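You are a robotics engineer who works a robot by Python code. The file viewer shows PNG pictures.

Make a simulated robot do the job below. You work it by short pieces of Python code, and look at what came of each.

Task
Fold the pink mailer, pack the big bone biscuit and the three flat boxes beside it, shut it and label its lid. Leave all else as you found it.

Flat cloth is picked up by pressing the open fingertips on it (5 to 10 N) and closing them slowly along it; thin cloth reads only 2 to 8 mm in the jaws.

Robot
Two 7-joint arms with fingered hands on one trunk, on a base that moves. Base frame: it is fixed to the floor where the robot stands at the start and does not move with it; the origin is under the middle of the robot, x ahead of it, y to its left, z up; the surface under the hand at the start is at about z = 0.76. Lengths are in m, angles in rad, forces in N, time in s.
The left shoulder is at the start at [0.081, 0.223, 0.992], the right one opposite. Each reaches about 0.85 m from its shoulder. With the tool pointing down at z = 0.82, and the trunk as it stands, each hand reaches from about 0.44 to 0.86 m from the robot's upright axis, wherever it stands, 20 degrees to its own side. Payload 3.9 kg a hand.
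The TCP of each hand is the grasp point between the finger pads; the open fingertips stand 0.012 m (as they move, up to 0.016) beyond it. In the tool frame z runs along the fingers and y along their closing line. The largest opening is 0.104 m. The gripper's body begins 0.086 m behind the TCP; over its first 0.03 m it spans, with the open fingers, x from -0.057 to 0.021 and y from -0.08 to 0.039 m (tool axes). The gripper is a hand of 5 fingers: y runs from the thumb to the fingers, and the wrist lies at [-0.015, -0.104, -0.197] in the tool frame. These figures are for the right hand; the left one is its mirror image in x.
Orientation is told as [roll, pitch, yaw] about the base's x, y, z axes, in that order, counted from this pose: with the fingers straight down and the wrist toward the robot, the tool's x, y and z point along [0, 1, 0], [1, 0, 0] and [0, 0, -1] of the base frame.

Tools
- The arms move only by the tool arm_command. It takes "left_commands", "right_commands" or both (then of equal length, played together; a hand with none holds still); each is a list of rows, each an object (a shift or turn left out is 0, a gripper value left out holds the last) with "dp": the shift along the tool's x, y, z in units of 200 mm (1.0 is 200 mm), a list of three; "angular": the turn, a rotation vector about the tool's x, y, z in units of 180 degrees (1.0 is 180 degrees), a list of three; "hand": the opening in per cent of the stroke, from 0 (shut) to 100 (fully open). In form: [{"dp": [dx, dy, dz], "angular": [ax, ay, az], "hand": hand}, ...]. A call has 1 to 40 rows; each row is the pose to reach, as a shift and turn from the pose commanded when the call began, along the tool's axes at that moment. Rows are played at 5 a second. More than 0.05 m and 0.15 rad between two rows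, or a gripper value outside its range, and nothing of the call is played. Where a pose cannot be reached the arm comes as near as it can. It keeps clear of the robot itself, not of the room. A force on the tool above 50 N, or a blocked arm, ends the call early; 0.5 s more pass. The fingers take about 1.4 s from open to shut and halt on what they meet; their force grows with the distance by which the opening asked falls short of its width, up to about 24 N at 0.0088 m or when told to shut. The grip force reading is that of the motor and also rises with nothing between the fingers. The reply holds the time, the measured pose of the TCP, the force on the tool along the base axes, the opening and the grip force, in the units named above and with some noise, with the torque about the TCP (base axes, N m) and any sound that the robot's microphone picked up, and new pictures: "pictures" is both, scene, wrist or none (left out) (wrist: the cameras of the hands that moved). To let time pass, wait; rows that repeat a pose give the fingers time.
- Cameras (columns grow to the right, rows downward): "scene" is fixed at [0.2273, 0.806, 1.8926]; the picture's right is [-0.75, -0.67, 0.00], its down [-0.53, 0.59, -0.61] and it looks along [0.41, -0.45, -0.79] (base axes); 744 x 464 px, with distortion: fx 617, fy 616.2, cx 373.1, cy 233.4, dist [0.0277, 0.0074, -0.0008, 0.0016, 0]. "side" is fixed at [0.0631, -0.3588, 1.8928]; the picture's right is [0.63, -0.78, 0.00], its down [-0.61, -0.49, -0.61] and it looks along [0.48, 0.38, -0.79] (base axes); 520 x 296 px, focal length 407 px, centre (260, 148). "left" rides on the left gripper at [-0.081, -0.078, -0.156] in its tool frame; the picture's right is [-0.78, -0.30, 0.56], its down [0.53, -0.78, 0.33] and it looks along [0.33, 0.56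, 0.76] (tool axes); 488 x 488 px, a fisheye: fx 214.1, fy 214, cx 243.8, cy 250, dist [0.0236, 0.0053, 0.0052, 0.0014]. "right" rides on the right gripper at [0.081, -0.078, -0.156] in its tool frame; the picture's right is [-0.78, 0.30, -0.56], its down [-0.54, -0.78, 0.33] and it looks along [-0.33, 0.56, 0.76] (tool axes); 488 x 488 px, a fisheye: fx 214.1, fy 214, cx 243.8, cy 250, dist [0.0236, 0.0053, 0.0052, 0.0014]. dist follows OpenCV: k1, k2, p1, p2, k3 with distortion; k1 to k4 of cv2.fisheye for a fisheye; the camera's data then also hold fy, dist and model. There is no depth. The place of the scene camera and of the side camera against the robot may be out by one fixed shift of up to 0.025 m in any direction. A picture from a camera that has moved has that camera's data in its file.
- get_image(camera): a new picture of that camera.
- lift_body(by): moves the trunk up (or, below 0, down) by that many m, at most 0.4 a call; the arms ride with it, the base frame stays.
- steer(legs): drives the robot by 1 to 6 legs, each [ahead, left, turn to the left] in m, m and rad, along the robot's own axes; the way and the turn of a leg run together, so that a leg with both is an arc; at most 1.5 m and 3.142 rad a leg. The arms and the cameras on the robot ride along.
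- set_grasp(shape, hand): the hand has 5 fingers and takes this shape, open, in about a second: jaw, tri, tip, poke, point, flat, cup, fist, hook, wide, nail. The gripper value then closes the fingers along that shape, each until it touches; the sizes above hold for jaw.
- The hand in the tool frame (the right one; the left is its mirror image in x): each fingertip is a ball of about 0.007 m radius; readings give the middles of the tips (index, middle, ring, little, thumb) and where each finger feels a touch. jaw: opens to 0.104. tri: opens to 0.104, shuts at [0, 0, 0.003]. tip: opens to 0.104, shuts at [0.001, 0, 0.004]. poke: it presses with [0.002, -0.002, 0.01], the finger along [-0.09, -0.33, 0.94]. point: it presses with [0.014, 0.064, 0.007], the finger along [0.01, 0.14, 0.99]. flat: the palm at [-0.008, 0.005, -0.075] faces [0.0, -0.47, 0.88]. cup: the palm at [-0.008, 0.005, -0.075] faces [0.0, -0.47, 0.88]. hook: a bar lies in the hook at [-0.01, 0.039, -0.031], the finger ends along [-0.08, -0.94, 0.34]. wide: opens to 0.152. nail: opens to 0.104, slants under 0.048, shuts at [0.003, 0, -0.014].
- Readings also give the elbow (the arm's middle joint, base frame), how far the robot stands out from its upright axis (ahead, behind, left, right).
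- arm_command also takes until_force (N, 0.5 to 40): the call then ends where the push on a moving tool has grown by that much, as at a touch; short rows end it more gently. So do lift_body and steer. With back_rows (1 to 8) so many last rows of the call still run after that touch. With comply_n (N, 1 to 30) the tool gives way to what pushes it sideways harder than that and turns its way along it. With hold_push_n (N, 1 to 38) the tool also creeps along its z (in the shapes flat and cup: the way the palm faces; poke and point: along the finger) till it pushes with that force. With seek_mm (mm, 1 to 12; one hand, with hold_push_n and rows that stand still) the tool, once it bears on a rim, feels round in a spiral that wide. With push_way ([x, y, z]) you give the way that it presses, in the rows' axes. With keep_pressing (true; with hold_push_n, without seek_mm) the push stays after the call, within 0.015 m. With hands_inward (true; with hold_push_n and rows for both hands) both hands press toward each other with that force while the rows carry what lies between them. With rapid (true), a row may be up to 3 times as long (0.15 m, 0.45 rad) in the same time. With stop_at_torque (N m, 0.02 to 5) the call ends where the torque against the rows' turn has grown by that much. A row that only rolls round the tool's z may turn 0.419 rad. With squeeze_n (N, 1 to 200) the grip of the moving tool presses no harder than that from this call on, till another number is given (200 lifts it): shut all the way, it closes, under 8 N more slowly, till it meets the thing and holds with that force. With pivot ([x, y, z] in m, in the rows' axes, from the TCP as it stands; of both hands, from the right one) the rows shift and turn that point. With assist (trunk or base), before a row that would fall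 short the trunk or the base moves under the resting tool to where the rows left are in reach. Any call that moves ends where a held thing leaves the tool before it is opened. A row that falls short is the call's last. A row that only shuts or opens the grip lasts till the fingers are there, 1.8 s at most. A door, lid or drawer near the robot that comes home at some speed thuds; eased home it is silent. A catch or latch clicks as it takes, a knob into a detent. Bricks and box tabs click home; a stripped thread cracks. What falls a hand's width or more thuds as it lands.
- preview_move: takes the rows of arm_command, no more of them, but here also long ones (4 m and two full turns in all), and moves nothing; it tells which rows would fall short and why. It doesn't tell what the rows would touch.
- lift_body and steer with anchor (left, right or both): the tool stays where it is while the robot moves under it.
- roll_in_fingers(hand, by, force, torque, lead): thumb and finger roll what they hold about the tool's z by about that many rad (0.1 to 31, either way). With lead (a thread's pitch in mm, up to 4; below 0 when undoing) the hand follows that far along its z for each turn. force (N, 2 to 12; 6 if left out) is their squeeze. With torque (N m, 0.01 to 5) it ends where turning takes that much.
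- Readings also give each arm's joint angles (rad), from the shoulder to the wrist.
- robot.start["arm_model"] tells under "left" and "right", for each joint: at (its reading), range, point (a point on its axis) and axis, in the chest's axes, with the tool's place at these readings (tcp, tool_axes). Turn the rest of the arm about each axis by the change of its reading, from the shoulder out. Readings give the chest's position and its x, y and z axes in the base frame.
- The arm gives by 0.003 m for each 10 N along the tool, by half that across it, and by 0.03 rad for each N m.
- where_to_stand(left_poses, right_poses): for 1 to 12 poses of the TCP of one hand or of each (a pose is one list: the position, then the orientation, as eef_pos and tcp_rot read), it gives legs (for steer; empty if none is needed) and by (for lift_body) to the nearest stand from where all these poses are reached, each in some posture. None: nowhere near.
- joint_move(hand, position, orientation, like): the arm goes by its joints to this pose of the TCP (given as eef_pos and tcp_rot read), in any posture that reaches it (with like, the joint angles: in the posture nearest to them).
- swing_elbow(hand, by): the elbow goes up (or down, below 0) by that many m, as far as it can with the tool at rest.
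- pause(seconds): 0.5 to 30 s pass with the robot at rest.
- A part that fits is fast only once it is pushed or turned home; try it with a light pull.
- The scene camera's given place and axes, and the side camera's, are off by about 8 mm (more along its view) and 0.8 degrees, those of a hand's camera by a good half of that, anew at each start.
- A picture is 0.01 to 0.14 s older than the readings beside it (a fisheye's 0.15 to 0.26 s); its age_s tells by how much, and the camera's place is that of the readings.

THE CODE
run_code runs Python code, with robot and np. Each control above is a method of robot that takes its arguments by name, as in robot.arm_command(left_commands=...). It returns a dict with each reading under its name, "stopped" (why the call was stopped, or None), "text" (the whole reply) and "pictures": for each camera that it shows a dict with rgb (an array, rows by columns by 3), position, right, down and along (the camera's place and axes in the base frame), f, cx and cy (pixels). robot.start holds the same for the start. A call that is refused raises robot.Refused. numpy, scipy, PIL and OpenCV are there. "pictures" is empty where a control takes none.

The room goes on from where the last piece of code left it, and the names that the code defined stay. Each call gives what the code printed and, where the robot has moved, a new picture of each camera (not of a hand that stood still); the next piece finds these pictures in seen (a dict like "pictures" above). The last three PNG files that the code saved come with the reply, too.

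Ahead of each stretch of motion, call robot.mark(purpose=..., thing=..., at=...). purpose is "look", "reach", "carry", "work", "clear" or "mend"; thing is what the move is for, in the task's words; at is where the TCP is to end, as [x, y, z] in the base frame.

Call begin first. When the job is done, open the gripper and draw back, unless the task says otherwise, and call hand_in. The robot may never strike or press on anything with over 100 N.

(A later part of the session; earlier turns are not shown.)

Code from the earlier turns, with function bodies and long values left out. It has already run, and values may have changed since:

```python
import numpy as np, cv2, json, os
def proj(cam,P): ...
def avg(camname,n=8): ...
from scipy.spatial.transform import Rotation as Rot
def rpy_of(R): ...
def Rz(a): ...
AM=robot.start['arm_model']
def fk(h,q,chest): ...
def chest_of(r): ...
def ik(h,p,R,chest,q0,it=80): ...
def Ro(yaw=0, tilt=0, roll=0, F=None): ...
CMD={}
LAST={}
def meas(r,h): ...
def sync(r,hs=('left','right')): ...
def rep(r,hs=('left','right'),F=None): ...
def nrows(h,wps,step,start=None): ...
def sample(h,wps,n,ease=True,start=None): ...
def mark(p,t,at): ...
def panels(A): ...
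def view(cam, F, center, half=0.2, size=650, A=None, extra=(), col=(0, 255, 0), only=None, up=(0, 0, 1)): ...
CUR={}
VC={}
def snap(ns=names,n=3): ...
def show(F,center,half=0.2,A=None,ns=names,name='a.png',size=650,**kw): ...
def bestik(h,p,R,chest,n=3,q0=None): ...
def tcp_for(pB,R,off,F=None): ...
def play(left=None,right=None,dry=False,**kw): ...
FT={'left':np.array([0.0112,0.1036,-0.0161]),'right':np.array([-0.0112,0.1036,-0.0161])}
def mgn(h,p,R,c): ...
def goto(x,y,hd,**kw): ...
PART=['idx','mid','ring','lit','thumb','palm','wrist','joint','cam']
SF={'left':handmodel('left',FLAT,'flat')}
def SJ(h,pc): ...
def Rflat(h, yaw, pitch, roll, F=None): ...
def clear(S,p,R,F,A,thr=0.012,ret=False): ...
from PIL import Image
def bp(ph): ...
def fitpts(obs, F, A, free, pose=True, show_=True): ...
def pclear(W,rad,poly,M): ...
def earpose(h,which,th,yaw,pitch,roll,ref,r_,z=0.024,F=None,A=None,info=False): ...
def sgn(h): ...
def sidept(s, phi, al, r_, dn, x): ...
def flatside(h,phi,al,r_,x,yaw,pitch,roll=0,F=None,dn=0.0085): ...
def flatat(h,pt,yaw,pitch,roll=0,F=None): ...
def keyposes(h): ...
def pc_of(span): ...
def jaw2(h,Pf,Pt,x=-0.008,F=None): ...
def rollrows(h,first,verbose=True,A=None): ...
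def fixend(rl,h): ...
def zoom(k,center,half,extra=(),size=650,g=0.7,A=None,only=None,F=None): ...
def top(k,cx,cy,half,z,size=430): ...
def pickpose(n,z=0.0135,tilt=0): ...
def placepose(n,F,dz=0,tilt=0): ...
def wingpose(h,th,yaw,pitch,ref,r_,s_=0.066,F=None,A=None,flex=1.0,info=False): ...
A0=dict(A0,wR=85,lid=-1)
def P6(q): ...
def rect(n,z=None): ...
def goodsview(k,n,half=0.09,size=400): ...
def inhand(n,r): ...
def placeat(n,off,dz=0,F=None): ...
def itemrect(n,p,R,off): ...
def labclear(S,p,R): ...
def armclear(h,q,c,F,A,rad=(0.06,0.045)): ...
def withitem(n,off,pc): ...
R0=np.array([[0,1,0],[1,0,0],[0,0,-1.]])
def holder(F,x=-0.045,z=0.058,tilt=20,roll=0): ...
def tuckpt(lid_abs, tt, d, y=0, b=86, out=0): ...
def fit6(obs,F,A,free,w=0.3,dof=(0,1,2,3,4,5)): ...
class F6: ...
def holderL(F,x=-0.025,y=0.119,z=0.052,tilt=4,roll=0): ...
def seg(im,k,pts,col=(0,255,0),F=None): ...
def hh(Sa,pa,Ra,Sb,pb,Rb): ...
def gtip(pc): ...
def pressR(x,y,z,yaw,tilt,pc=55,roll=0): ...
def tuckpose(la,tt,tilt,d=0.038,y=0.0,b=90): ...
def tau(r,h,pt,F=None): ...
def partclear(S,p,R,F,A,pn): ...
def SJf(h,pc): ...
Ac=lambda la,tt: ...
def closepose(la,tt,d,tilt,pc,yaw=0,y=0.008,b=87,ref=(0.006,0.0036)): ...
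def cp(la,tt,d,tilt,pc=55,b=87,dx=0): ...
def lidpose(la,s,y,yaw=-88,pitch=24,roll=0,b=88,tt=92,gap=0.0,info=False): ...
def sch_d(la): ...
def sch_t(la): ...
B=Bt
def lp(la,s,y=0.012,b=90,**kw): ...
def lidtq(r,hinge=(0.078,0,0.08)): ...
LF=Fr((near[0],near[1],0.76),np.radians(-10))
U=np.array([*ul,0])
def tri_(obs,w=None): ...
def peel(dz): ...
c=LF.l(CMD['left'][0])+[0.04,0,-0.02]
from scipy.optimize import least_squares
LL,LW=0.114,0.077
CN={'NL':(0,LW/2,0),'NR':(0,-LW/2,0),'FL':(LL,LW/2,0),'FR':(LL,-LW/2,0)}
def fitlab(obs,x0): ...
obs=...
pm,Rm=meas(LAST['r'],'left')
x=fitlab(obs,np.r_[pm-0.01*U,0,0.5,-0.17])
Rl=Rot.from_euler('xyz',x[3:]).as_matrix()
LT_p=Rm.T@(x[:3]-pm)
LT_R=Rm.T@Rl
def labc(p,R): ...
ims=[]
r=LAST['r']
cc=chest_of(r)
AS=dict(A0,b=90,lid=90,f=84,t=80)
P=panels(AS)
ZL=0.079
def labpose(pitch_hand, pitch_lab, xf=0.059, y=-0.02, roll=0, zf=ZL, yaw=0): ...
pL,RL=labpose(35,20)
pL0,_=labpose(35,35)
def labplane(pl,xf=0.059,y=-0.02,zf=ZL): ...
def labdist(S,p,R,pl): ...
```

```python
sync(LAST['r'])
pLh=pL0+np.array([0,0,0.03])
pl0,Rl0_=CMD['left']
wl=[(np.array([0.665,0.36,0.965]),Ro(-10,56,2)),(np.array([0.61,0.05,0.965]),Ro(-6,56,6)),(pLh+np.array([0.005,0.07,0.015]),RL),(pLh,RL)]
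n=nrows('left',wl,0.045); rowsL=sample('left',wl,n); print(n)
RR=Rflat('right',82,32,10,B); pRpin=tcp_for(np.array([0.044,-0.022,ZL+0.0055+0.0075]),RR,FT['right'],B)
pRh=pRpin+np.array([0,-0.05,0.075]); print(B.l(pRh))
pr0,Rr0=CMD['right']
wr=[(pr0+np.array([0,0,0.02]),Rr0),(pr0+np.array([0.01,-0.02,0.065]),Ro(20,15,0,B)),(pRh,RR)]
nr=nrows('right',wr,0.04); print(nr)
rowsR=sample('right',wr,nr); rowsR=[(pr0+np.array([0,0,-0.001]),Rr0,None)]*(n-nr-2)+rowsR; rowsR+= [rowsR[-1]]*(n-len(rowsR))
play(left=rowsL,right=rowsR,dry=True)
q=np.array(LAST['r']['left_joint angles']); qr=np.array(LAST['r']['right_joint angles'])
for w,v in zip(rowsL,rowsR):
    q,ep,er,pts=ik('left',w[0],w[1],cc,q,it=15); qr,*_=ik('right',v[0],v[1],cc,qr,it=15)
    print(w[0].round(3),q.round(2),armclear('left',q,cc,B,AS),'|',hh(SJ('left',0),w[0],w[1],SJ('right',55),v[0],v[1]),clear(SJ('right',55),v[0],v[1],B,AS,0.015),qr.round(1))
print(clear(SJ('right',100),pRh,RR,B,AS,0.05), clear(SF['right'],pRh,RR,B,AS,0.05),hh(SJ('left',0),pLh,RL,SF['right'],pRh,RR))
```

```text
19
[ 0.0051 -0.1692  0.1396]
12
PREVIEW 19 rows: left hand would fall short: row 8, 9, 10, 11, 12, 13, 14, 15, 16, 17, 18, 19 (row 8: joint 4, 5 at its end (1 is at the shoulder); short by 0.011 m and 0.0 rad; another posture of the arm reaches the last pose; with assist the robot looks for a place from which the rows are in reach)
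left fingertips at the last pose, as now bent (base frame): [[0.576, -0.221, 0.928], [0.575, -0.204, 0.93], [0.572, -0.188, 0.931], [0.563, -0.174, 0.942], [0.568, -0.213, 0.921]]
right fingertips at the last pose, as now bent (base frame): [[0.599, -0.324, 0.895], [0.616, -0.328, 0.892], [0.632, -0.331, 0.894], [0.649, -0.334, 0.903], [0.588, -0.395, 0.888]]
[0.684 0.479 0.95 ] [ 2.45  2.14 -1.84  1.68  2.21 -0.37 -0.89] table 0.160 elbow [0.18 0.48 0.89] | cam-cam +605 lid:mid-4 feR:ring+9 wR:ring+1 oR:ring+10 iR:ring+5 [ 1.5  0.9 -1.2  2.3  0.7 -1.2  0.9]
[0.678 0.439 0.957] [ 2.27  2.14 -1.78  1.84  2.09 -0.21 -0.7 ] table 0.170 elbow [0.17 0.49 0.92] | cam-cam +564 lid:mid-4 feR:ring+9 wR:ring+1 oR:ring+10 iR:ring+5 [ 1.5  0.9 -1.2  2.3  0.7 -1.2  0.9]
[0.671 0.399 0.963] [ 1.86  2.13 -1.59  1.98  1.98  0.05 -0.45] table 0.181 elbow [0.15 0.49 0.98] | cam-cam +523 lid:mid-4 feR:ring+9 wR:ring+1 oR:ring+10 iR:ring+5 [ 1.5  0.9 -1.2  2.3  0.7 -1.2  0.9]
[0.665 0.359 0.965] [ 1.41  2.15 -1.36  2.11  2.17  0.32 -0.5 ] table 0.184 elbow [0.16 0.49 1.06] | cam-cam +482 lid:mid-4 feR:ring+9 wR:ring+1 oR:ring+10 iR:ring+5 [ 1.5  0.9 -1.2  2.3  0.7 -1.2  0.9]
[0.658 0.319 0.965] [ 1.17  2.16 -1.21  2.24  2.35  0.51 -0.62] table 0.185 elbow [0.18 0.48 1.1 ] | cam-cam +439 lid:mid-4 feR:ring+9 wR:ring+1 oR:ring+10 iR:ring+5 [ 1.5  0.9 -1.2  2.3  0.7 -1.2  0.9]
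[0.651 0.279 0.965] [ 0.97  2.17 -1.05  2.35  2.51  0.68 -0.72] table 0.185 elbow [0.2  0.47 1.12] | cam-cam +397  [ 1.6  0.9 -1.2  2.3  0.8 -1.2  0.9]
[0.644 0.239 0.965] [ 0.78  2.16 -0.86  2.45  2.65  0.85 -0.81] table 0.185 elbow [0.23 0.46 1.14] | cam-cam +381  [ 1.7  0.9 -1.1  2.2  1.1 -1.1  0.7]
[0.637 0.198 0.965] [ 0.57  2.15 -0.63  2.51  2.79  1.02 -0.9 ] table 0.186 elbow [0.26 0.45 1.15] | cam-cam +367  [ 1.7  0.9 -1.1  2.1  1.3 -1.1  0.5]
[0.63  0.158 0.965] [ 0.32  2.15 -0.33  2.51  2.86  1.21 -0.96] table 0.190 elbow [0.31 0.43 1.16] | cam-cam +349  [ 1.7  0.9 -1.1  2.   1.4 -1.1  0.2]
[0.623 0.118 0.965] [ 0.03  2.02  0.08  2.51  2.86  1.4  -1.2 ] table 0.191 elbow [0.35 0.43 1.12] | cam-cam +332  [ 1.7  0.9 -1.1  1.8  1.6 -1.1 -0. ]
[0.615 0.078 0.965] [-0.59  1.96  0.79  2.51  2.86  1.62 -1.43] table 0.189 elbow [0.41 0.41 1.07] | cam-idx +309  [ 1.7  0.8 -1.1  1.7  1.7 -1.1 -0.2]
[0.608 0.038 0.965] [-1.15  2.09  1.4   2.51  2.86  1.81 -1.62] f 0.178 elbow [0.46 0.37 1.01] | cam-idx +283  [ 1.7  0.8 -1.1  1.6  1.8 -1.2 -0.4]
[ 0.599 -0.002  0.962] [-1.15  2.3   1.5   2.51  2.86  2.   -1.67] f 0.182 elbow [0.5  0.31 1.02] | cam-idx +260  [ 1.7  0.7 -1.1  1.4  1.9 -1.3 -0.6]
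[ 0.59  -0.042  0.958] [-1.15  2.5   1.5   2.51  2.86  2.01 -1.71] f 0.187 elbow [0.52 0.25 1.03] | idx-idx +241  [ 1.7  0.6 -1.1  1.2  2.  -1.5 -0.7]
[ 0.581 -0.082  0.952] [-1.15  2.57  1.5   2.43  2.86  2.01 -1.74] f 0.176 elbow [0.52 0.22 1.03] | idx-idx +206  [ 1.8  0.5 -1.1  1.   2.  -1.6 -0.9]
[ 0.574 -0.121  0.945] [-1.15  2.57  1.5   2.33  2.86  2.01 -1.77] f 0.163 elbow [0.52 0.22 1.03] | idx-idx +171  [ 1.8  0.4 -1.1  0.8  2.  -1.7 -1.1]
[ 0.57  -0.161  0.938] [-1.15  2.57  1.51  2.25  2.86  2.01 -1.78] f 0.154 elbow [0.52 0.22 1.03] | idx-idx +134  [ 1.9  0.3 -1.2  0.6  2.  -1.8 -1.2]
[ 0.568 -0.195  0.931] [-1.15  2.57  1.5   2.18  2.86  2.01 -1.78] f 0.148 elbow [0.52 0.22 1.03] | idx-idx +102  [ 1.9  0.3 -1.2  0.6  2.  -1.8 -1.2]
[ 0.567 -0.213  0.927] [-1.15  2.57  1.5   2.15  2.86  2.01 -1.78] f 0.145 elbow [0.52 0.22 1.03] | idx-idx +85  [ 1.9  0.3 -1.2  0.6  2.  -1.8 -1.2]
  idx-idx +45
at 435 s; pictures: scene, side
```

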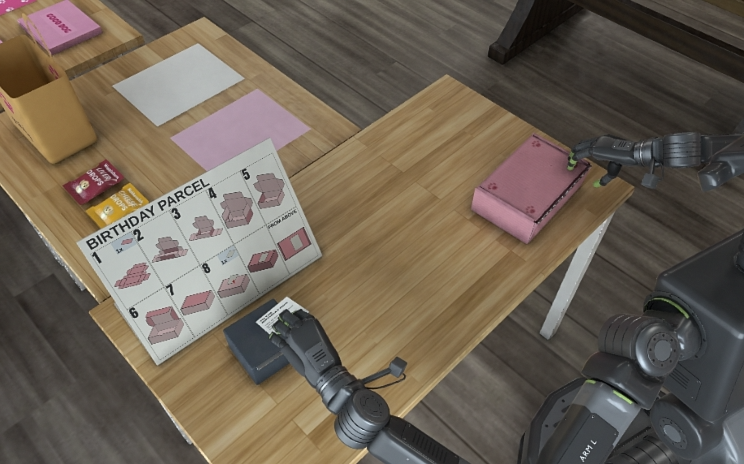

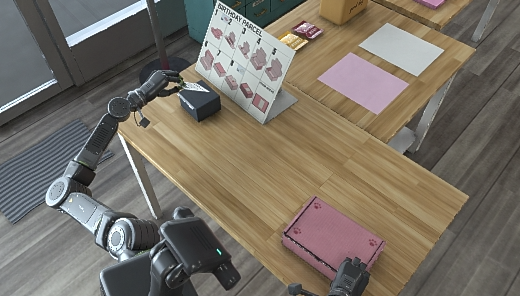

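```python
q0=np.array(LAST['r']['left_joint angles'])
bt=bestik('left',pLh,RL,cc,3,q0=[0.69,-0.12,-1.03,1.9,-1.29,-1.51,0.95]); print(bt[1].round(2),bt[2],bt[3][3])
bt2=bestik('left',pLh,RL,cc,3,q0=[0.69,-0.12,-1.03,1.9,1.85,1.51,-2.19]); print(bt2[1].round(2),bt2[2],bt2[3][3])
for qt in (bt[1],bt2[1]):
    for u in np.linspace(0,1,9):
        q=q0+(qt-q0)*u; p,R,pts,_=fk('left',q,cc); print(round(u,2),p.round(3),np.degrees(Rot.from_matrix(R@R0.T).as_euler('xyz')).round(0),armclear('left',q,cc,B,AS))
    print()
for xo,yw in ((0.72,-25),(0.75,-25),(0.75,-10),(0.78,-15)):
    wl=[(np.array([0.70,0.38,0.965]),Ro(-14,56,1)),(np.array([xo,0.18,0.97]),Ro(yw,56,3)),(np.array([xo-0.04,-0.04,0.965]),Ro(yw*0.7,56,6)),(pLh+np.array([0.03,0.04,0.015]),RL),(pLh,RL)]
    n=nrows('left',wl,0.045); rows=sample('left',wl,n); print(xo,yw); play(left=rows,dry=True)
    q=q0.copy(); o=[]
    for w in rows: q,ep,er,pts=ik('left',w[0],w[1],cc,q,it=15); o.append((q.round(1),pts[3].round(2)))
    for a in o[::3]+[o[-1]]: print('   ',*a)
```

```text
[ 0.9  -0.17 -0.96  1.95 -1.07 -1.58  0.62] 0.22862957938495082 [0.3686 0.0315 0.7397]
[ 0.94 -0.14 -0.99  1.95  2.11  1.63 -2.49] 0.2571373050426839 [0.3819 0.0361 0.7464]
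0.0 [0.685 0.504 0.948] [ -0. -57. -10.] table 0.157 elbow [0.19 0.48 0.88]
0.12 [0.738 0.406 0.95 ] [ 27. -35. -41.] table 0.202 elbow [0.26 0.49 0.95]
0.25 [0.78  0.309 0.925] [ 38. -13. -54.] table 0.215 elbow [0.34 0.47 0.99]
0.38 [0.81  0.199 0.893] [ 49.   2. -60.] table 0.179 elbow [0.42 0.42 1.  ]
0.5 [0.812 0.069 0.865] [ 58.   6. -65.] table 0.148 elbow [0.48 0.35 0.97]
0.62 [ 0.773 -0.067  0.85 ] [ 65.  -2. -68.] oL 0.063 elbow [0.51 0.27 0.91]
0.75 [ 0.702 -0.174  0.861] [ 65. -20. -69.] f 0.019 elbow [0.5  0.18 0.84]
0.88 [ 0.625 -0.225  0.894] [ 54. -43. -58.] table -0.041 elbow [0.45 0.1  0.78]
1.0 [ 0.567 -0.213  0.927] [ 15. -57. -15.] f 0.103 elbow [0.37 0.03 0.74]

0.0 [0.685 0.504 0.948] [ -0. -57. -10.] table 0.157 elbow [0.19 0.48 0.88]
0.12 [0.761 0.42  1.04 ] [ 43. -56. -48.] table 0.201 elbow [0.26 0.49 0.95]
0.25 [0.816 0.279 1.088] [ 71. -48. -76.] table 0.215 elbow [0.33 0.47 0.99]
0.38 [0.83  0.116 1.095] [ 87. -43. -94.] table 0.181 elbow [0.41 0.42 1.  ]
0.5 [ 0.799 -0.03   1.077] [  98.  -44. -107.] table 0.153 elbow [0.48 0.35 0.97]
0.62 [ 0.741 -0.136  1.05 ] [ 104.  -52. -113.] oL 0.069 elbow [0.51 0.27 0.92]
0.75 [ 0.678 -0.193  1.02 ] [  99.  -64. -106.] oL 0.023 elbow [0.5  0.19 0.85]
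0.88 [ 0.623 -0.214  0.98 ] [ 57. -72. -61.] table -0.032 elbow [0.46 0.11 0.79]
1.0 [ 0.567 -0.213  0.927] [ 15. -57. -15.] f 0.095 elbow [0.38 0.04 0.75]

0.72 -25
PREVIEW 20 rows: left hand would fall short: row 12, 13, 14, 15, 16, 17, 18, 19, 20 (row 12: joint 2, 5 at its end (1 is at the shoulder); short by 0.008 m and 0.017 rad; another posture of the arm reaches the last pose; with assist the robot looks for a place from which the rows are in reach)
left fingertips at the last pose, as now bent (base frame): [[0.576, -0.221, 0.928], [0.575, -0.204, 0.93], [0.572, -0.188, 0.931], [0.563, -0.174, 0.942], [0.568, -0.213, 0.921]]
    [ 2.5  2.1 -1.9  1.6  2.2 -0.4 -0.9] [0.19 0.48 0.89]
    [ 1.9  2.  -1.6  1.9  2.   0.  -0.4] [0.2  0.5  0.98]
    [ 1.1  1.9 -1.   2.1  2.4  0.3 -0.7] [0.26 0.48 1.06]
    [ 0.1  2.  -0.1  2.2  2.7  0.7 -0.9] [0.34 0.44 1.11]
    [-0.4  2.3  0.5  2.3  2.9  1.2 -1. ] [0.43 0.33 1.16]
    [-1.2  2.5  1.5  2.3  2.9  1.8 -1.6] [0.52 0.23 1.03]
    [-1.2  2.6  1.5  2.2  2.9  2.  -1.8] [0.52 0.22 1.03]
    [-1.2  2.6  1.5  2.1  2.9  2.  -1.8] [0.52 0.22 1.03]
0.75 -25
PREVIEW 21 rows: left hand would fall short: row 13, 14, 15, 16, 17, 18, 19, 20, 21 (row 13: joint 2, 5 at its end (1 is at the shoulder); short by 0.029 m and 0.017 rad; another posture of the arm reaches the last pose; with assist the robot looks for a place from which the rows are in reach)
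left fingertips at the last pose, as now bent (base frame): [[0.576, -0.221, 0.928], [0.575, -0.204, 0.93], [0.572, -0.188, 0.931], [0.563, -0.174, 0.942], [0.568, -0.213, 0.921]]
    [ 2.5  2.1 -1.9  1.6  2.2 -0.4 -0.9] [0.19 0.48 0.89]
    [ 1.9  2.  -1.6  1.9  2.   0.  -0.4] [0.2  0.5  0.98]
    [ 1.1  1.8 -0.9  2.   2.4  0.3 -0.7] [0.27 0.48 1.05]
    [ 0.   1.9  0.   2.1  2.7  0.6 -0.9] [0.35 0.44 1.09]
    [-0.4  2.4  0.4  2.2  2.9  1.1 -0.9] [0.43 0.32 1.17]
    [-1.2  2.4  1.5  2.2  2.9  1.6 -1.6] [0.51 0.27 1.03]
    [-1.2  2.6  1.5  2.2  2.9  2.  -1.8] [0.52 0.22 1.03]
    [-1.2  2.6  1.5  2.1  2.9  2.  -1.8] [0.52 0.22 1.03]
0.75 -10
PREVIEW 21 rows: every row is in reach
left fingertips at the last pose, as now bent (base frame): [[0.576, -0.221, 0.928], [0.575, -0.204, 0.93], [0.572, -0.188, 0.931], [0.563, -0.174, 0.942], [0.568, -0.213, 0.921]]
    [ 2.5  2.1 -1.9  1.6  2.2 -0.4 -0.9] [0.19 0.48 0.89]
    [ 1.7  2.  -1.5  1.9  2.   0.1 -0.4] [0.19 0.5  1.  ]
    [ 0.6  1.9 -0.6  2.1  2.7  0.6 -0.9] [0.29 0.47 1.09]
    [-0.1  2.2  0.   2.2  2.9  1.  -0.8] [0.38 0.38 1.17]
    [-0.9  2.2  1.1  2.2  2.9  1.4 -1.4] [0.47 0.35 1.07]
    [-1.2  2.5  1.5  2.2  2.9  1.8 -1.6] [0.52 0.25 1.03]
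    [-1.2  2.6  1.5  2.2  2.9  2.  -1.8] [0.52 0.22 1.03]
    [-1.2  2.6  1.5  2.1  2.9  2.  -1.8] [0.52 0.22 1.03]
0.78 -15
PREVIEW 21 rows: left hand would fall short: row 11, 12, 13, 14, 15, 16, 17, 18, 19, 20, 21 (row 11: joint 2, 5 at its end (1 is at the shoulder); short by 0.013 m and 0.017 rad; another posture of the arm reaches the last pose; with assist the robot looks for a place from which the rows are in reach)
left fingertips at the last pose, as now bent (base frame): [[0.576, -0.221, 0.928], [0.575, -0.204, 0.93], [0.572, -0.188, 0.931], [0.563, -0.174, 0.942], [0.568, -0.213, 0.921]]
    [ 2.5  2.1 -1.9  1.7  2.2 -0.4 -0.9] [0.19 0.48 0.89]
    [ 1.7  2.  -1.5  1.9  2.   0.1 -0.4] [0.2  0.5  1.01]
    [ 0.6  1.8 -0.6  2.   2.6  0.5 -0.9] [0.3  0.47 1.06]
    [-0.2  2.2  0.1  2.   2.8  0.9 -0.8] [0.39 0.38 1.15]
    [-0.7  2.3  0.8  2.1  2.9  1.2 -1.2] [0.46 0.33 1.1 ]
    [-1.2  2.5  1.5  2.1  2.9  1.7 -1.6] [0.52 0.25 1.03]
    [-1.2  2.6  1.5  2.2  2.9  2.  -1.8] [0.52 0.22 1.03]
    [-1.2  2.6  1.5  2.1  2.9  2.  -1.8] [0.52 0.22 1.03]
at 435 s; pictures: scene, side
```

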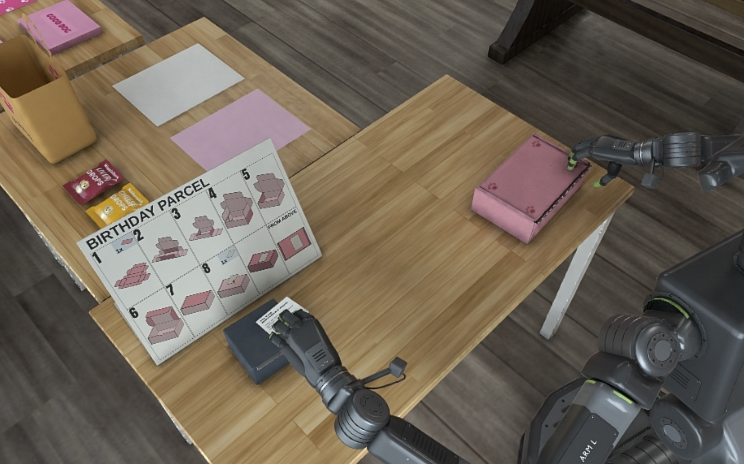

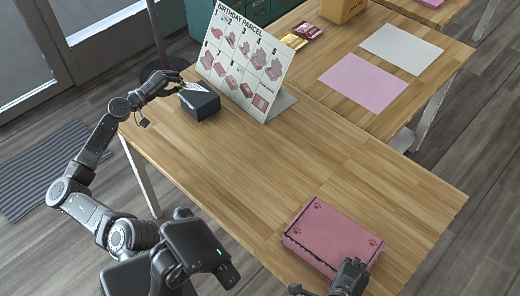

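```python
def chest_at(x,y,hd):
    r=LAST['r']; bx,by,bh=r['robot x, y, heading']; c,Rc=chest_of(r); T=Rz(hd-bh)
    return np.array([x,y,0])+T@(c-[bx,by,0]),T@Rc
QL=[1.5,0.8,-1.3,2.1,0.3,-0.9,0.0]
for stn in ((0.0,-0.2,0),(-0.03,-0.25,0),(-0.06,-0.25,0),(-0.06,-0.2,0),(-0.03,-0.3,0.15),(-0.06,-0.3,0.0),(-0.03,-0.2,0.15)):
    c=chest_at(*stn); out=[]
    for q0_ in (QL,[0.9,0.1,-1,2,-1,-1.2,0.6],[1.9,1.1,-1.6,2,1.8,0.5,-1.5]):
        b=bestik('left',pL,RL,c,2,q0=q0_); out.append('%s m%.2f e%s'%(b[1].round(1),b[2],b[3][3].round(2)) if b[0]<2e-3 else 'X')
    b=bestik('right',pRpin,RR,c,2,q0=LAST['r']['right_joint angles'])
    print(stn,'\n  ','\n   '.join(out),'\n   right',b[1].round(1),round(b[2],2),b[3][3].round(2))
snap(['right']); Image.fromarray(np.clip(CUR['right']['rgb'],0,255).astype(np.uint8)).resize((976,976)).save('a.png')
```

```text
(0.0, -0.2, 0) 
   [ 0.9  0.2 -1.   2.1 -0.8 -1.3  0.8] m0.41 e[0.27 0.06 0.73]
   [ 0.8  0.1 -0.9  2.1 -0.8 -1.3  0.7] m0.41 e[0.25 0.04 0.71]
   [ 0.9  0.2 -1.1  2.1  2.4  1.4 -2.3] m0.41 e[0.29 0.07 0.74] 
   right [ 1.6  0.6 -1.1  1.2  1.9 -1.3 -0.7] 0.67 [ 0.36 -0.59  0.94]
(-0.03, -0.25, 0) 
   [ 0.9  0.3 -0.9  2.1 -0.6 -1.2  0.9] m0.39 e[0.25 0.06 0.74]
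   [ 0.8  0.2 -0.8  2.1 -0.7 -1.2  0.7] m0.39 e[0.22 0.03 0.72]
   [ 1.   0.4 -1.   2.1  2.5  1.3 -2.2] m0.32 e[0.26 0.08 0.76] 
   right [ 1.7  0.4 -1.1  1.1  1.8 -1.3 -0.7] 0.67 [ 0.35 -0.58  0.94]
(-0.06, -0.25, 0) 
   [ 0.9  0.3 -0.9  2.  -0.6 -1.2  0.9] m0.49 e[0.23 0.06 0.75]
   [ 0.8  0.2 -0.8  2.  -0.6 -1.1  0.8] m0.49 e[0.21 0.03 0.73]
   [ 1.   0.4 -1.   2.   2.6  1.2 -2.2] m0.29 e[0.24 0.07 0.77] 
   right [ 1.7  0.3 -1.1  0.8  1.8 -1.4 -0.8] 0.62 [ 0.33 -0.55  0.95]
(-0.06, -0.2, 0) 
   [ 1.   0.2 -1.   1.9 -0.7 -1.2  0.9] m0.58 e[0.24 0.07 0.75]
   [ 0.9  0.1 -0.9  1.9 -0.7 -1.2  0.8] m0.53 e[0.23 0.05 0.74]
   [ 1.   0.2 -1.   1.9  2.5  1.2 -2.2] m0.38 e[0.25 0.07 0.76] 
   right [ 1.7  0.4 -1.1  0.8  1.9 -1.4 -0.9] 0.58 [ 0.33 -0.53  0.95]
(-0.03, -0.3, 0.15) 
   [ 1.   0.3 -1.   2.1 -0.5 -1.1  0.9] m0.44 e[0.21 0.05 0.75]
   [ 0.9  0.2 -0.9  2.1 -0.5 -1.1  0.8] m0.44 e[0.19 0.03 0.73]
   [ 1.1  0.4 -1.1  2.1  2.6  1.2 -2.1] m0.23 e[0.23 0.08 0.79] 
   right [ 1.6  0.6 -1.1  1.2  1.8 -1.3 -0.6] 0.75 [ 0.38 -0.62  0.94]
(-0.06, -0.3, 0.0) 
   [ 0.9  0.5 -0.9  2.1 -0.5 -1.1  0.9] m0.41 e[0.21 0.06 0.76]
   [ 0.8  0.4 -0.7  2.1 -0.5 -1.1  0.8] m0.41 e[0.19 0.03 0.73]
   [ 1.1  0.6 -1.1  2.1  2.7  1.2 -2. ] m0.21 e[0.24 0.08 0.8 ] 
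   right [ 1.7  0.2 -1.1  0.8  1.8 -1.3 -0.8] 0.59 [ 0.34 -0.56  0.96]
(-0.03, -0.2, 0.15) 
   [ 1.   0.1 -1.1  1.9 -0.7 -1.3  0.9] m0.46 e[0.25 0.07 0.76]
   [ 1.   0.  -1.1  1.9 -0.7 -1.2  0.9] m0.43 e[0.24 0.06 0.75]
   [ 1.   0.1 -1.1  1.9  2.5  1.2 -2.2] m0.39 e[0.24 0.07 0.76] 
   right [ 1.6  0.8 -1.1  1.3  1.9 -1.3 -0.7] 0.66 [ 0.35 -0.58  0.94]
at 435 s; pictures: a.png
```

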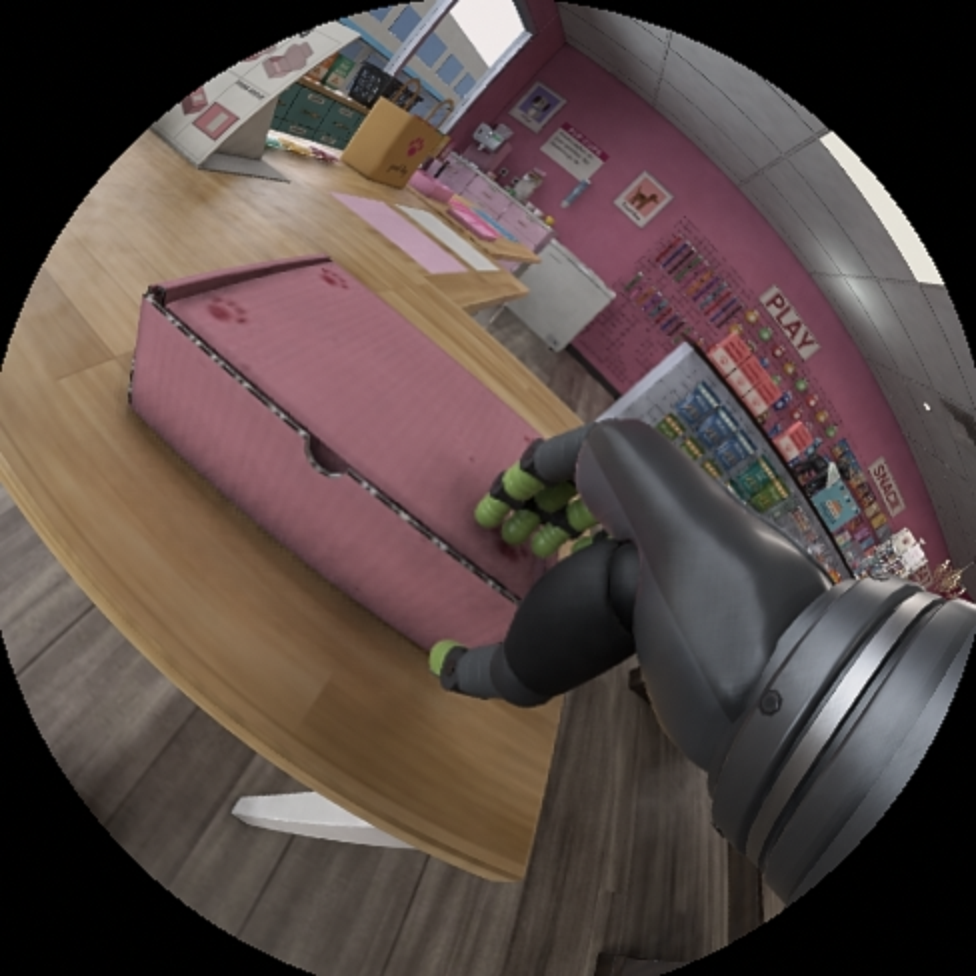

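```python
cam=CUR['scene']
def ray(cam,u,v):
    d=np.array(cam['along'])+np.array(cam['right'])*(u-cam['cx'])/cam['f']+np.array(cam['down'])*(v-cam['cy'])/cam['f']; return d
for (u,v,z) in ((497,62,0),(590,10,0),(744,82,0.7),(590,0,0.7)):
    d=ray(cam,u,v); o=np.array(cam['position']); print((o+d*(z-o[2])/d[2]).round(2))
ST=(-0.03,-0.2,0.0); cN=chest_at(*ST); bx,by,bh=LAST['r']['robot x, y, heading']; T=Rz(ST[2]-bh)
def after(p,R): return np.array([ST[0],ST[1],0])+T@(p-[bx,by,0]),T@R
def before(p,R): return np.array([bx,by,0])+T.T@(p-[ST[0],ST[1],0]),T.T@R
pRh=pRpin+np.array([0,-0.035,0.06])
for yw,tl,yy,xx in ((-58,40,0.10,0.63),(-50,45,0.12,0.66),(-45,50,0.12,0.68),(-35,55,0.12,0.70),(-50,45,0.05,0.66)):
    wl=[(np.array([0.66,0.38,0.945]),Ro(-10+(yw+10)*0.45,57+(tl-57)*0.4)),(np.array([xx,yy,0.94]),Ro(yw,tl))]
    rows=sample('left',wl,nrows('left',wl,0.045)); q=q0.copy()
    for w in rows: q,ep,er,pts=ik('left',w[0],w[1],cc,q,it=15)
    print(yw,tl,len(rows),q.round(2),pts[3].round(2)); 
    s0=after(*rows[-1][:2]); wl2=[(np.array([0.54,-0.05,0.95]),Ro(-12,54,6)),(pLh,RL)]
    rows2=sample('left',wl2,nrows('left',wl2,0.045,s0),start=s0); lo,hi=np.array(AM['left']['range']).T; mm=9
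    for w in rows2: q,ep,er,pts=ik('left',w[0],w[1],cN,q,it=15); mm=min(mm,np.minimum(q-lo,hi-q).min())
    print('    ->',s0[0].round(2),len(rows2),q.round(2),pts[3].round(2),round(ep,4),round(mm,2))
```

```text
[ 1.43 -1.52  0.  ]
[ 1.31 -2.23  0.  ]
[ 0.36 -1.08  0.7 ]
[ 0.94 -1.17  0.7 ]
-58 40 11 [ 2.14  1.66 -1.74  2.09  2.18 -0.43 -0.58] [0.31 0.48 0.98]
    -> [0.47 0.1  0.94] 9 [ 1.63  0.33 -1.52  2.02 -0.26 -1.62  1.35] [0.36 0.11 0.93] 0.0 0.15
-50 45 10 [ 2.12  1.69 -1.78  2.08  2.1  -0.26 -0.53] [0.3  0.48 0.98]
    -> [0.49 0.13 0.94] 10 [ 1.65  0.33 -1.55  2.02 -0.25 -1.62  1.38] [0.36 0.11 0.94] 0.0 0.15
-45 50 10 [ 1.96  1.67 -1.7   2.09  1.87 -0.06 -0.31] [0.3  0.48 0.98]
    -> [0.51 0.14 0.94] 10 [ 1.72  0.33 -1.61  2.02 -0.21 -1.64  1.44] [0.36 0.11 0.95] 0.0 0.15
-35 55 10 [ 1.13  1.64 -0.98  2.15  2.62  0.29 -1.06] [0.32 0.48 1.  ]
    -> [0.53 0.15 0.94] 10 [ 1.25  0.24 -1.14  2.02  2.67  1.47 -2.16] [0.32 0.09 0.82] 0.0 0.0
-50 45 12 [ 1.84  1.52 -1.53  2.15  1.1  -0.22  0.51] [0.35 0.46 0.99]
    -> [0.52 0.07 0.94] 8 [ 1.53  0.32 -1.42  2.02 -0.32 -1.59  1.26] [0.35 0.11 0.9 ] 0.0 0.15
at 435 s; pictures: none, as the robot has not moved
```

```python
sync(LAST['r'])
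wl=[(np.array([0.66,0.38,0.945]),Ro(-29,52)),(np.array([0.65,0.06,0.945]),Ro(-52,44))]
n=13; rowsL=sample('left',wl,n)
pr0,Rr0=CMD['right']; pb,Rb=before(pRh,RR); print(B.l(pb))
wr=[(pr0+np.array([0,0,0.02]),Rr0),(pr0+np.array([0.01,-0.015,0.065]),Ro(18,15,0,B)),(pb,Rb)]
rowsR=[(pr0+np.array([0,0,0.004]),Rr0,None)]+sample('right',wr,n-1)
rr=play(left=rowsL,right=rowsR,dry=True)
for v in rowsR: print(B.l(v[0]).round(3),clear(SJ('right',55),v[0],v[1],B,AS,0.02))
if 'every row is in reach' in rr['text']:
    mark('carry','label',rowsL[-1][0])
    r=play(left=rowsL,right=rowsR,F=B); print(r['left_elbow'])
    snap(); show(B,(-0.02,0,0.06),0.2)
```

```text
[ 0.0053 -0.1744  0.1246]
PREVIEW 13 rows: every row is in reach
left fingertips at the last pose, as now bent (base frame): [[0.651, 0.05, 0.946], [0.664, 0.061, 0.946], [0.674, 0.075, 0.946], [0.681, 0.089, 0.956], [0.65, 0.061, 0.94]]
right fingertips at the last pose, as now bent (base frame): [[0.611, -0.332, 0.88], [0.625, -0.341, 0.877], [0.64, -0.349, 0.879], [0.655, -0.358, 0.888], [0.577, -0.395, 0.873]]
[-0.084 -0.084  0.082] lid:mid+1 t:idx+17 feR:ring+13 wR:ring+6 oR:ring+13 iR:ring+9
[-0.084 -0.084  0.095] lid:mid+13 wR:ring+18
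[-0.081 -0.088  0.122] 
[-0.075 -0.097  0.142] 
[-0.069 -0.105  0.143] 
[-0.062 -0.114  0.143] 
[-0.054 -0.122  0.142] 
[-0.045 -0.131  0.141] 
[-0.035 -0.141  0.139] 
[-0.024 -0.15   0.136] 
[-0.012 -0.161  0.132] 
[-0.001 -0.169  0.128] 
[ 0.005 -0.174  0.125] 
t 438.9 stopped: None
  left w [0.6506 0.0595 0.9436] ('B', array([0.0573, 0.2483, 0.1836])) rpy [  0.2 -44.2 -52. ] F [-0.2, -0.3, 0.4] M [0.01, 0.03, -0.01] gap 0.0021 gf 7.8 q [1.909, 1.571, -1.567, 2.164, 1.457, -0.227, 0.157]
  right w [ 0.597  -0.3652  0.8797] ('B', array([ 0.0037, -0.1764,  0.1197])) rpy [ 9.1 -5.3 56.6] F [-0.4, 0.2, 0.3] M [0.02, -0.04, 0.0] gap 0.0564 gf 0.0 q [1.721, 0.525, -1.052, 1.021, 1.892, -1.52, -0.771]
   left_touch : [[-0.0069, 0.0009, 0.0038], None, [0.0265, -0.0023, -0.0005], None, [-0.0002, -0.0002, 0.0016]]
   left joints allow a turn about the tool's z of : [0.0, 0.0]
   right joints allow a turn about the tool's z of : [3.142, -0.524]
[0.3347, 0.4694, 0.9908]
at 439 s; pictures: scene, right, left, side, a.png
```

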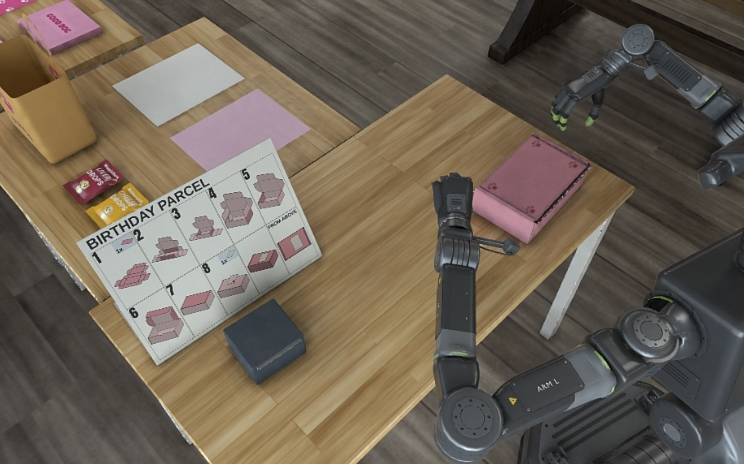

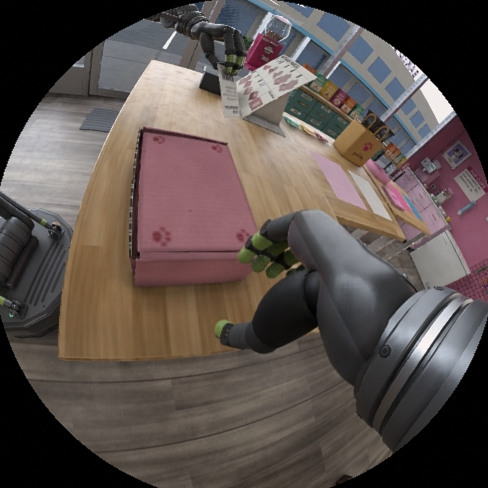

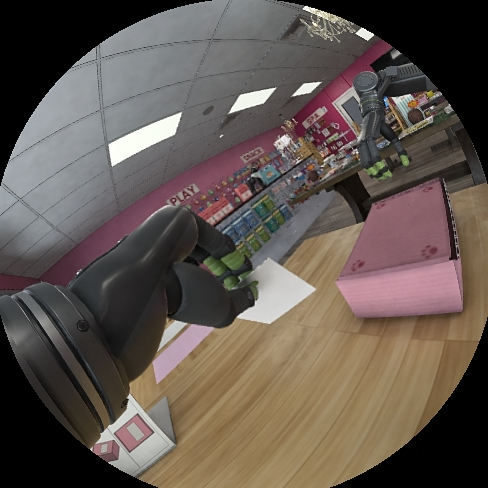

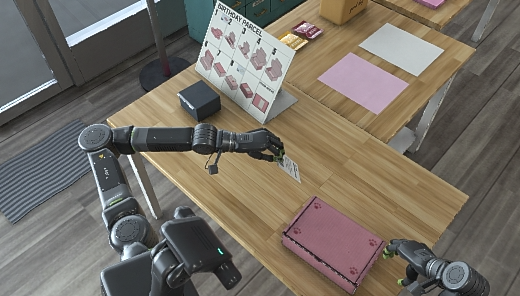

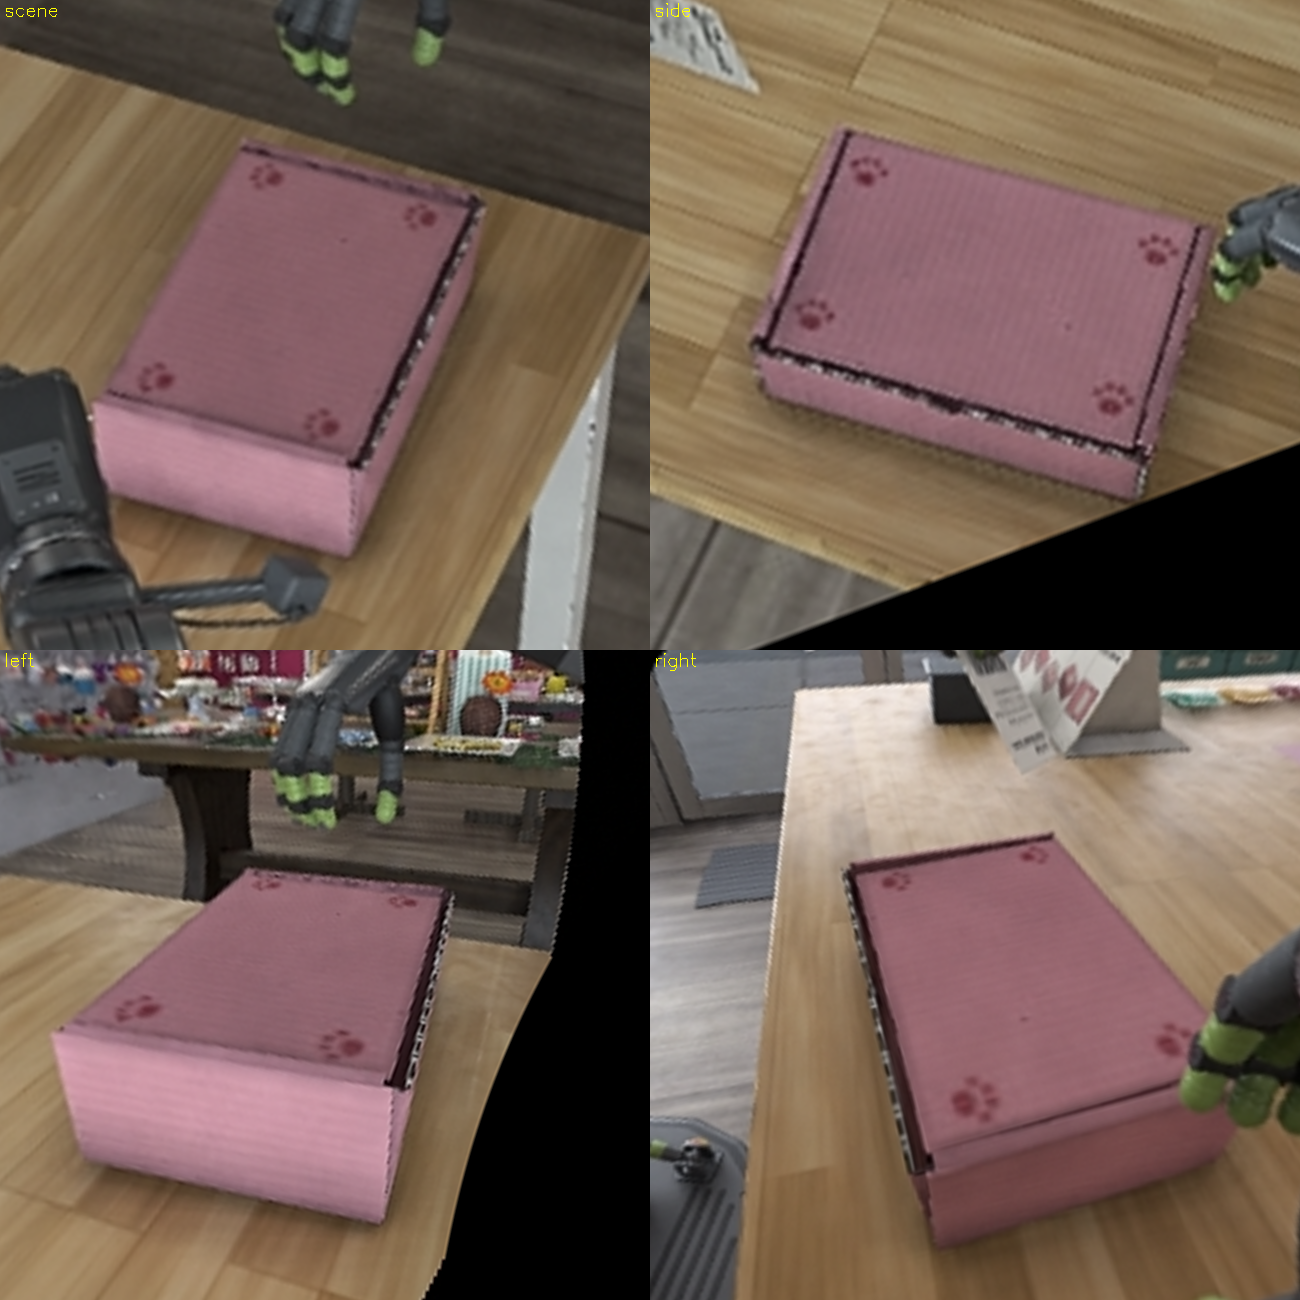

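```python
show(B,(0,0,0.07),0.16,A=dict(AS,lid=91),only=('lid','f','oL','oR'))
# rectify the card's FROM ABOVE panel from the scene camera
im=np.clip(avg('scene',16)['rgb'],0,255).astype(np.float32)
src=np.float32([[873,380],[1140,220],[1213,393],[955,560]])/10+[190,205]-0.45
dst=np.float32([[100,100],[100+738,100],[100+738,100+480],[100,100+480]])
H=cv2.getPerspectiveTransform(src.astype(np.float32),dst); o=cv2.warpPerspective(im,H,(940,680),flags=cv2.INTER_CUBIC)
Image.fromarray(np.clip(o,0,255).astype(np.uint8)).save('b.png')
```

```text
at 439 s; pictures: a.png, b.png
```

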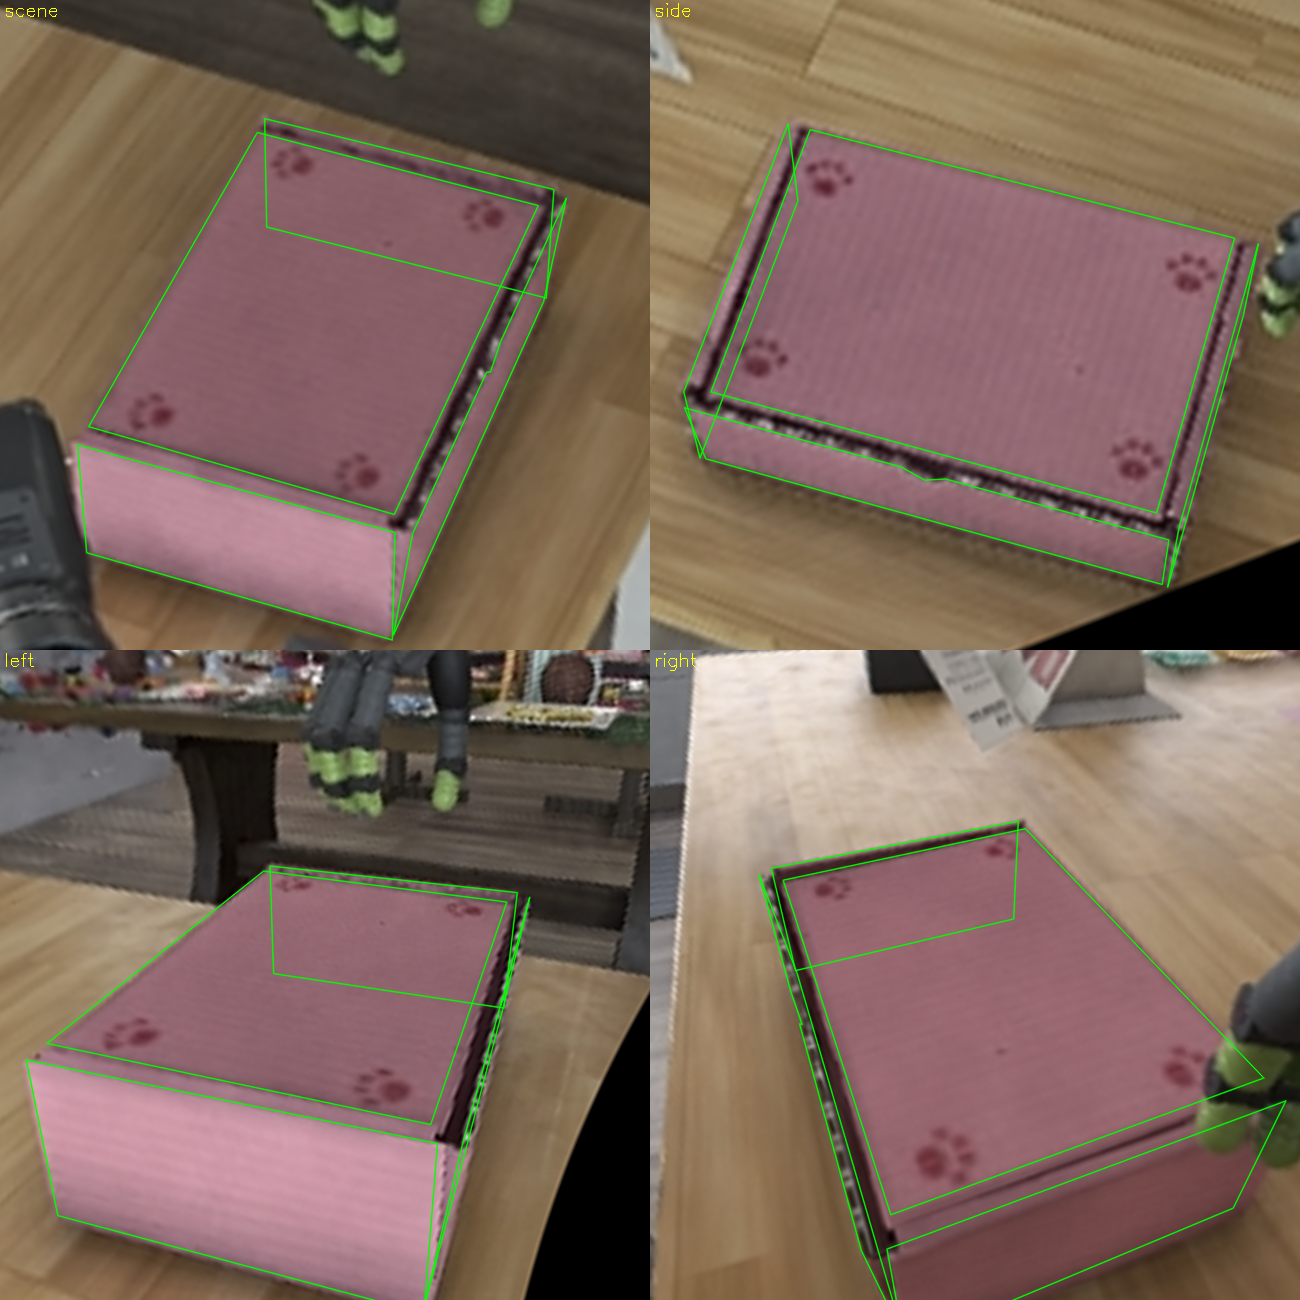

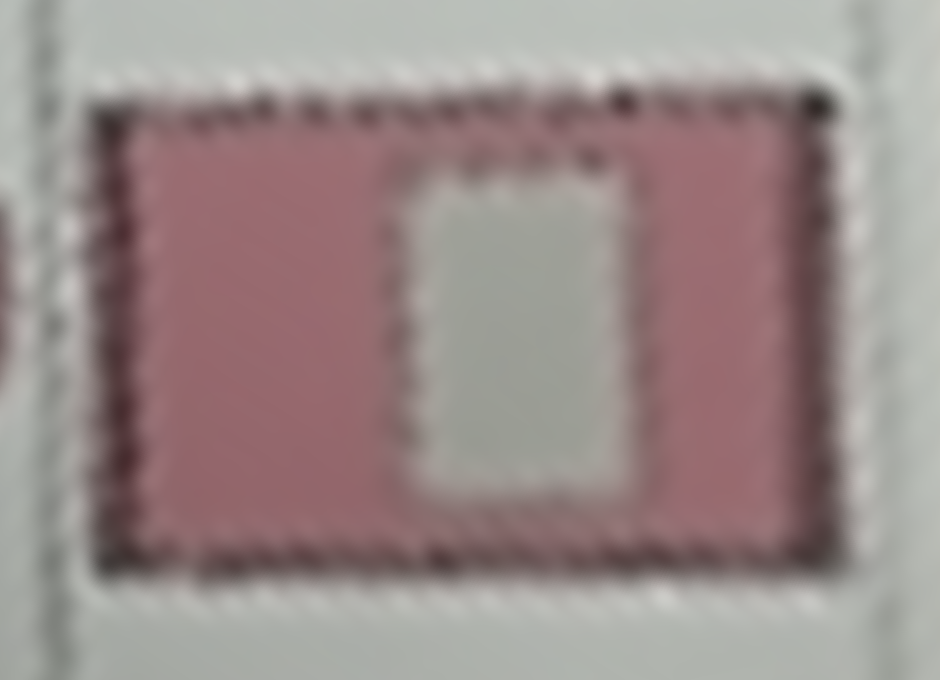

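```python
r=LAST['r']; bx,by,bh=r['robot x, y, heading']; T=Rz(ST[2]-bh)
mark('carry','label',after(*meas(r,'left'))[0])
r=goto(*ST); rep(r,F=B); cc=chest_of(r); print(r['left_elbow'],r['right_elbow'])
YL=-0.018
pL,RL=labpose(35,20,xf=0.058,y=YL); pL0,_=labpose(35,35,xf=0.058,y=YL); pLh=pL0+np.array([0,0,0.025])
wl2=[(np.array([0.555,-0.08,0.95]),Ro(-14,53,7)),(pLh,RL)]
rowsL=sample('left',wl2,nrows('left',wl2,0.04)); play(left=rowsL+[(pL0,RL,None),(pL,RL,None),(pL-[0.04,0,-0.005],RL,None)],dry=True)
q=np.array(r['left_joint angles'])
for w in rowsL+[(pL,RL)]:
    q,ep,er,pts=ik('left',w[0],w[1],cc,q,it=15); print(w[0].round(3),q.round(2),armclear('left',q,cc,B,AS),B.l(labc(*w[:2]))[:,2].min().round(3))
```

```text
steer None [-0.0365, -0.1998, 0.003] (-0.03, -0.2, 0.0)
t 441.2 stopped: None
  left w [0.5034 0.0743 0.9438] ('B', array([-0.0899,  0.2631,  0.1838])) rpy [  0.2 -44.2 -32.2] F [-0.2, -0.2, 0.9] M [0.01, -0.01, 0.01] gap 0.0021 gf 7.8 q [1.909, 1.569, -1.567, 2.164, 1.457, -0.227, 0.159]
  right w [ 0.5978 -0.3429  0.8798] ('B', array([ 0.0045, -0.1541,  0.1198])) rpy [ 9.1 -5.2 76.3] F [0.2, -0.6, -0.8] M [0.0, 0.0, 0.0] gap 0.0564 gf 0.1 q [1.723, 0.524, -1.054, 1.021, 1.888, -1.522, -0.77]
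   left_touch : [[-0.0069, 0.0012, 0.003], None, [0.0271, -0.0021, -0.0009], None, [-0.0001, 0.0002, 0.0025]]
[0.0686, 0.3536, 0.9919] [0.3405, -0.5702, 0.9685]
PREVIEW 12 rows: every row is in reach
left fingertips at the last pose, as now bent (base frame): [[0.521, -0.218, 0.881], [0.52, -0.201, 0.883], [0.517, -0.185, 0.884], [0.508, -0.171, 0.894], [0.513, -0.21, 0.874]]
[0.513 0.053 0.946] [ 1.87  1.5  -1.54  2.2   0.86 -0.27  0.74] f 0.295 elbow [0.09 0.35 0.99] 0.107
[0.528 0.018 0.948] [ 1.77  1.38 -1.45  2.25  0.39 -0.47  1.17] f 0.258 elbow [0.13 0.34 0.99] 0.113
[ 0.541 -0.018  0.95 ] [ 1.71  1.22 -1.41  2.29  0.2  -0.71  1.3 ] f 0.224 elbow [0.18 0.33 0.98] 0.117
[ 0.55  -0.054  0.95 ] [ 1.68  1.05 -1.39  2.3   0.08 -0.94  1.34] f 0.195 elbow [0.23 0.3  0.97] 0.122
[ 0.556 -0.09   0.95 ] [ 1.66  0.88 -1.4   2.28 -0.02 -1.16  1.34] f 0.176 elbow [0.27 0.26 0.96] 0.125
[ 0.561 -0.126  0.945] [ 1.64  0.71 -1.42  2.23 -0.1  -1.33  1.33] f 0.166 elbow [0.31 0.22 0.94] 0.123
[ 0.564 -0.163  0.937] [ 1.6   0.54 -1.44  2.16 -0.19 -1.46  1.32] f 0.155 elbow [0.33 0.18 0.93] 0.116
[ 0.566 -0.194  0.927] [ 1.57  0.41 -1.45  2.08 -0.27 -1.55  1.3 ] f 0.142 elbow [0.35 0.14 0.91] 0.108
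[ 0.566 -0.211  0.922] [ 1.53  0.33 -1.45  2.03 -0.32 -1.59  1.28] f 0.135 elbow [0.35 0.11 0.9 ] 0.104
[ 0.554 -0.211  0.873] [ 1.42  0.34 -1.49  2.03 -0.46 -1.58  1.32] f 0.131 elbow [0.34 0.11 0.87] 0.055
at 441 s; pictures: scene, right, left, side
```

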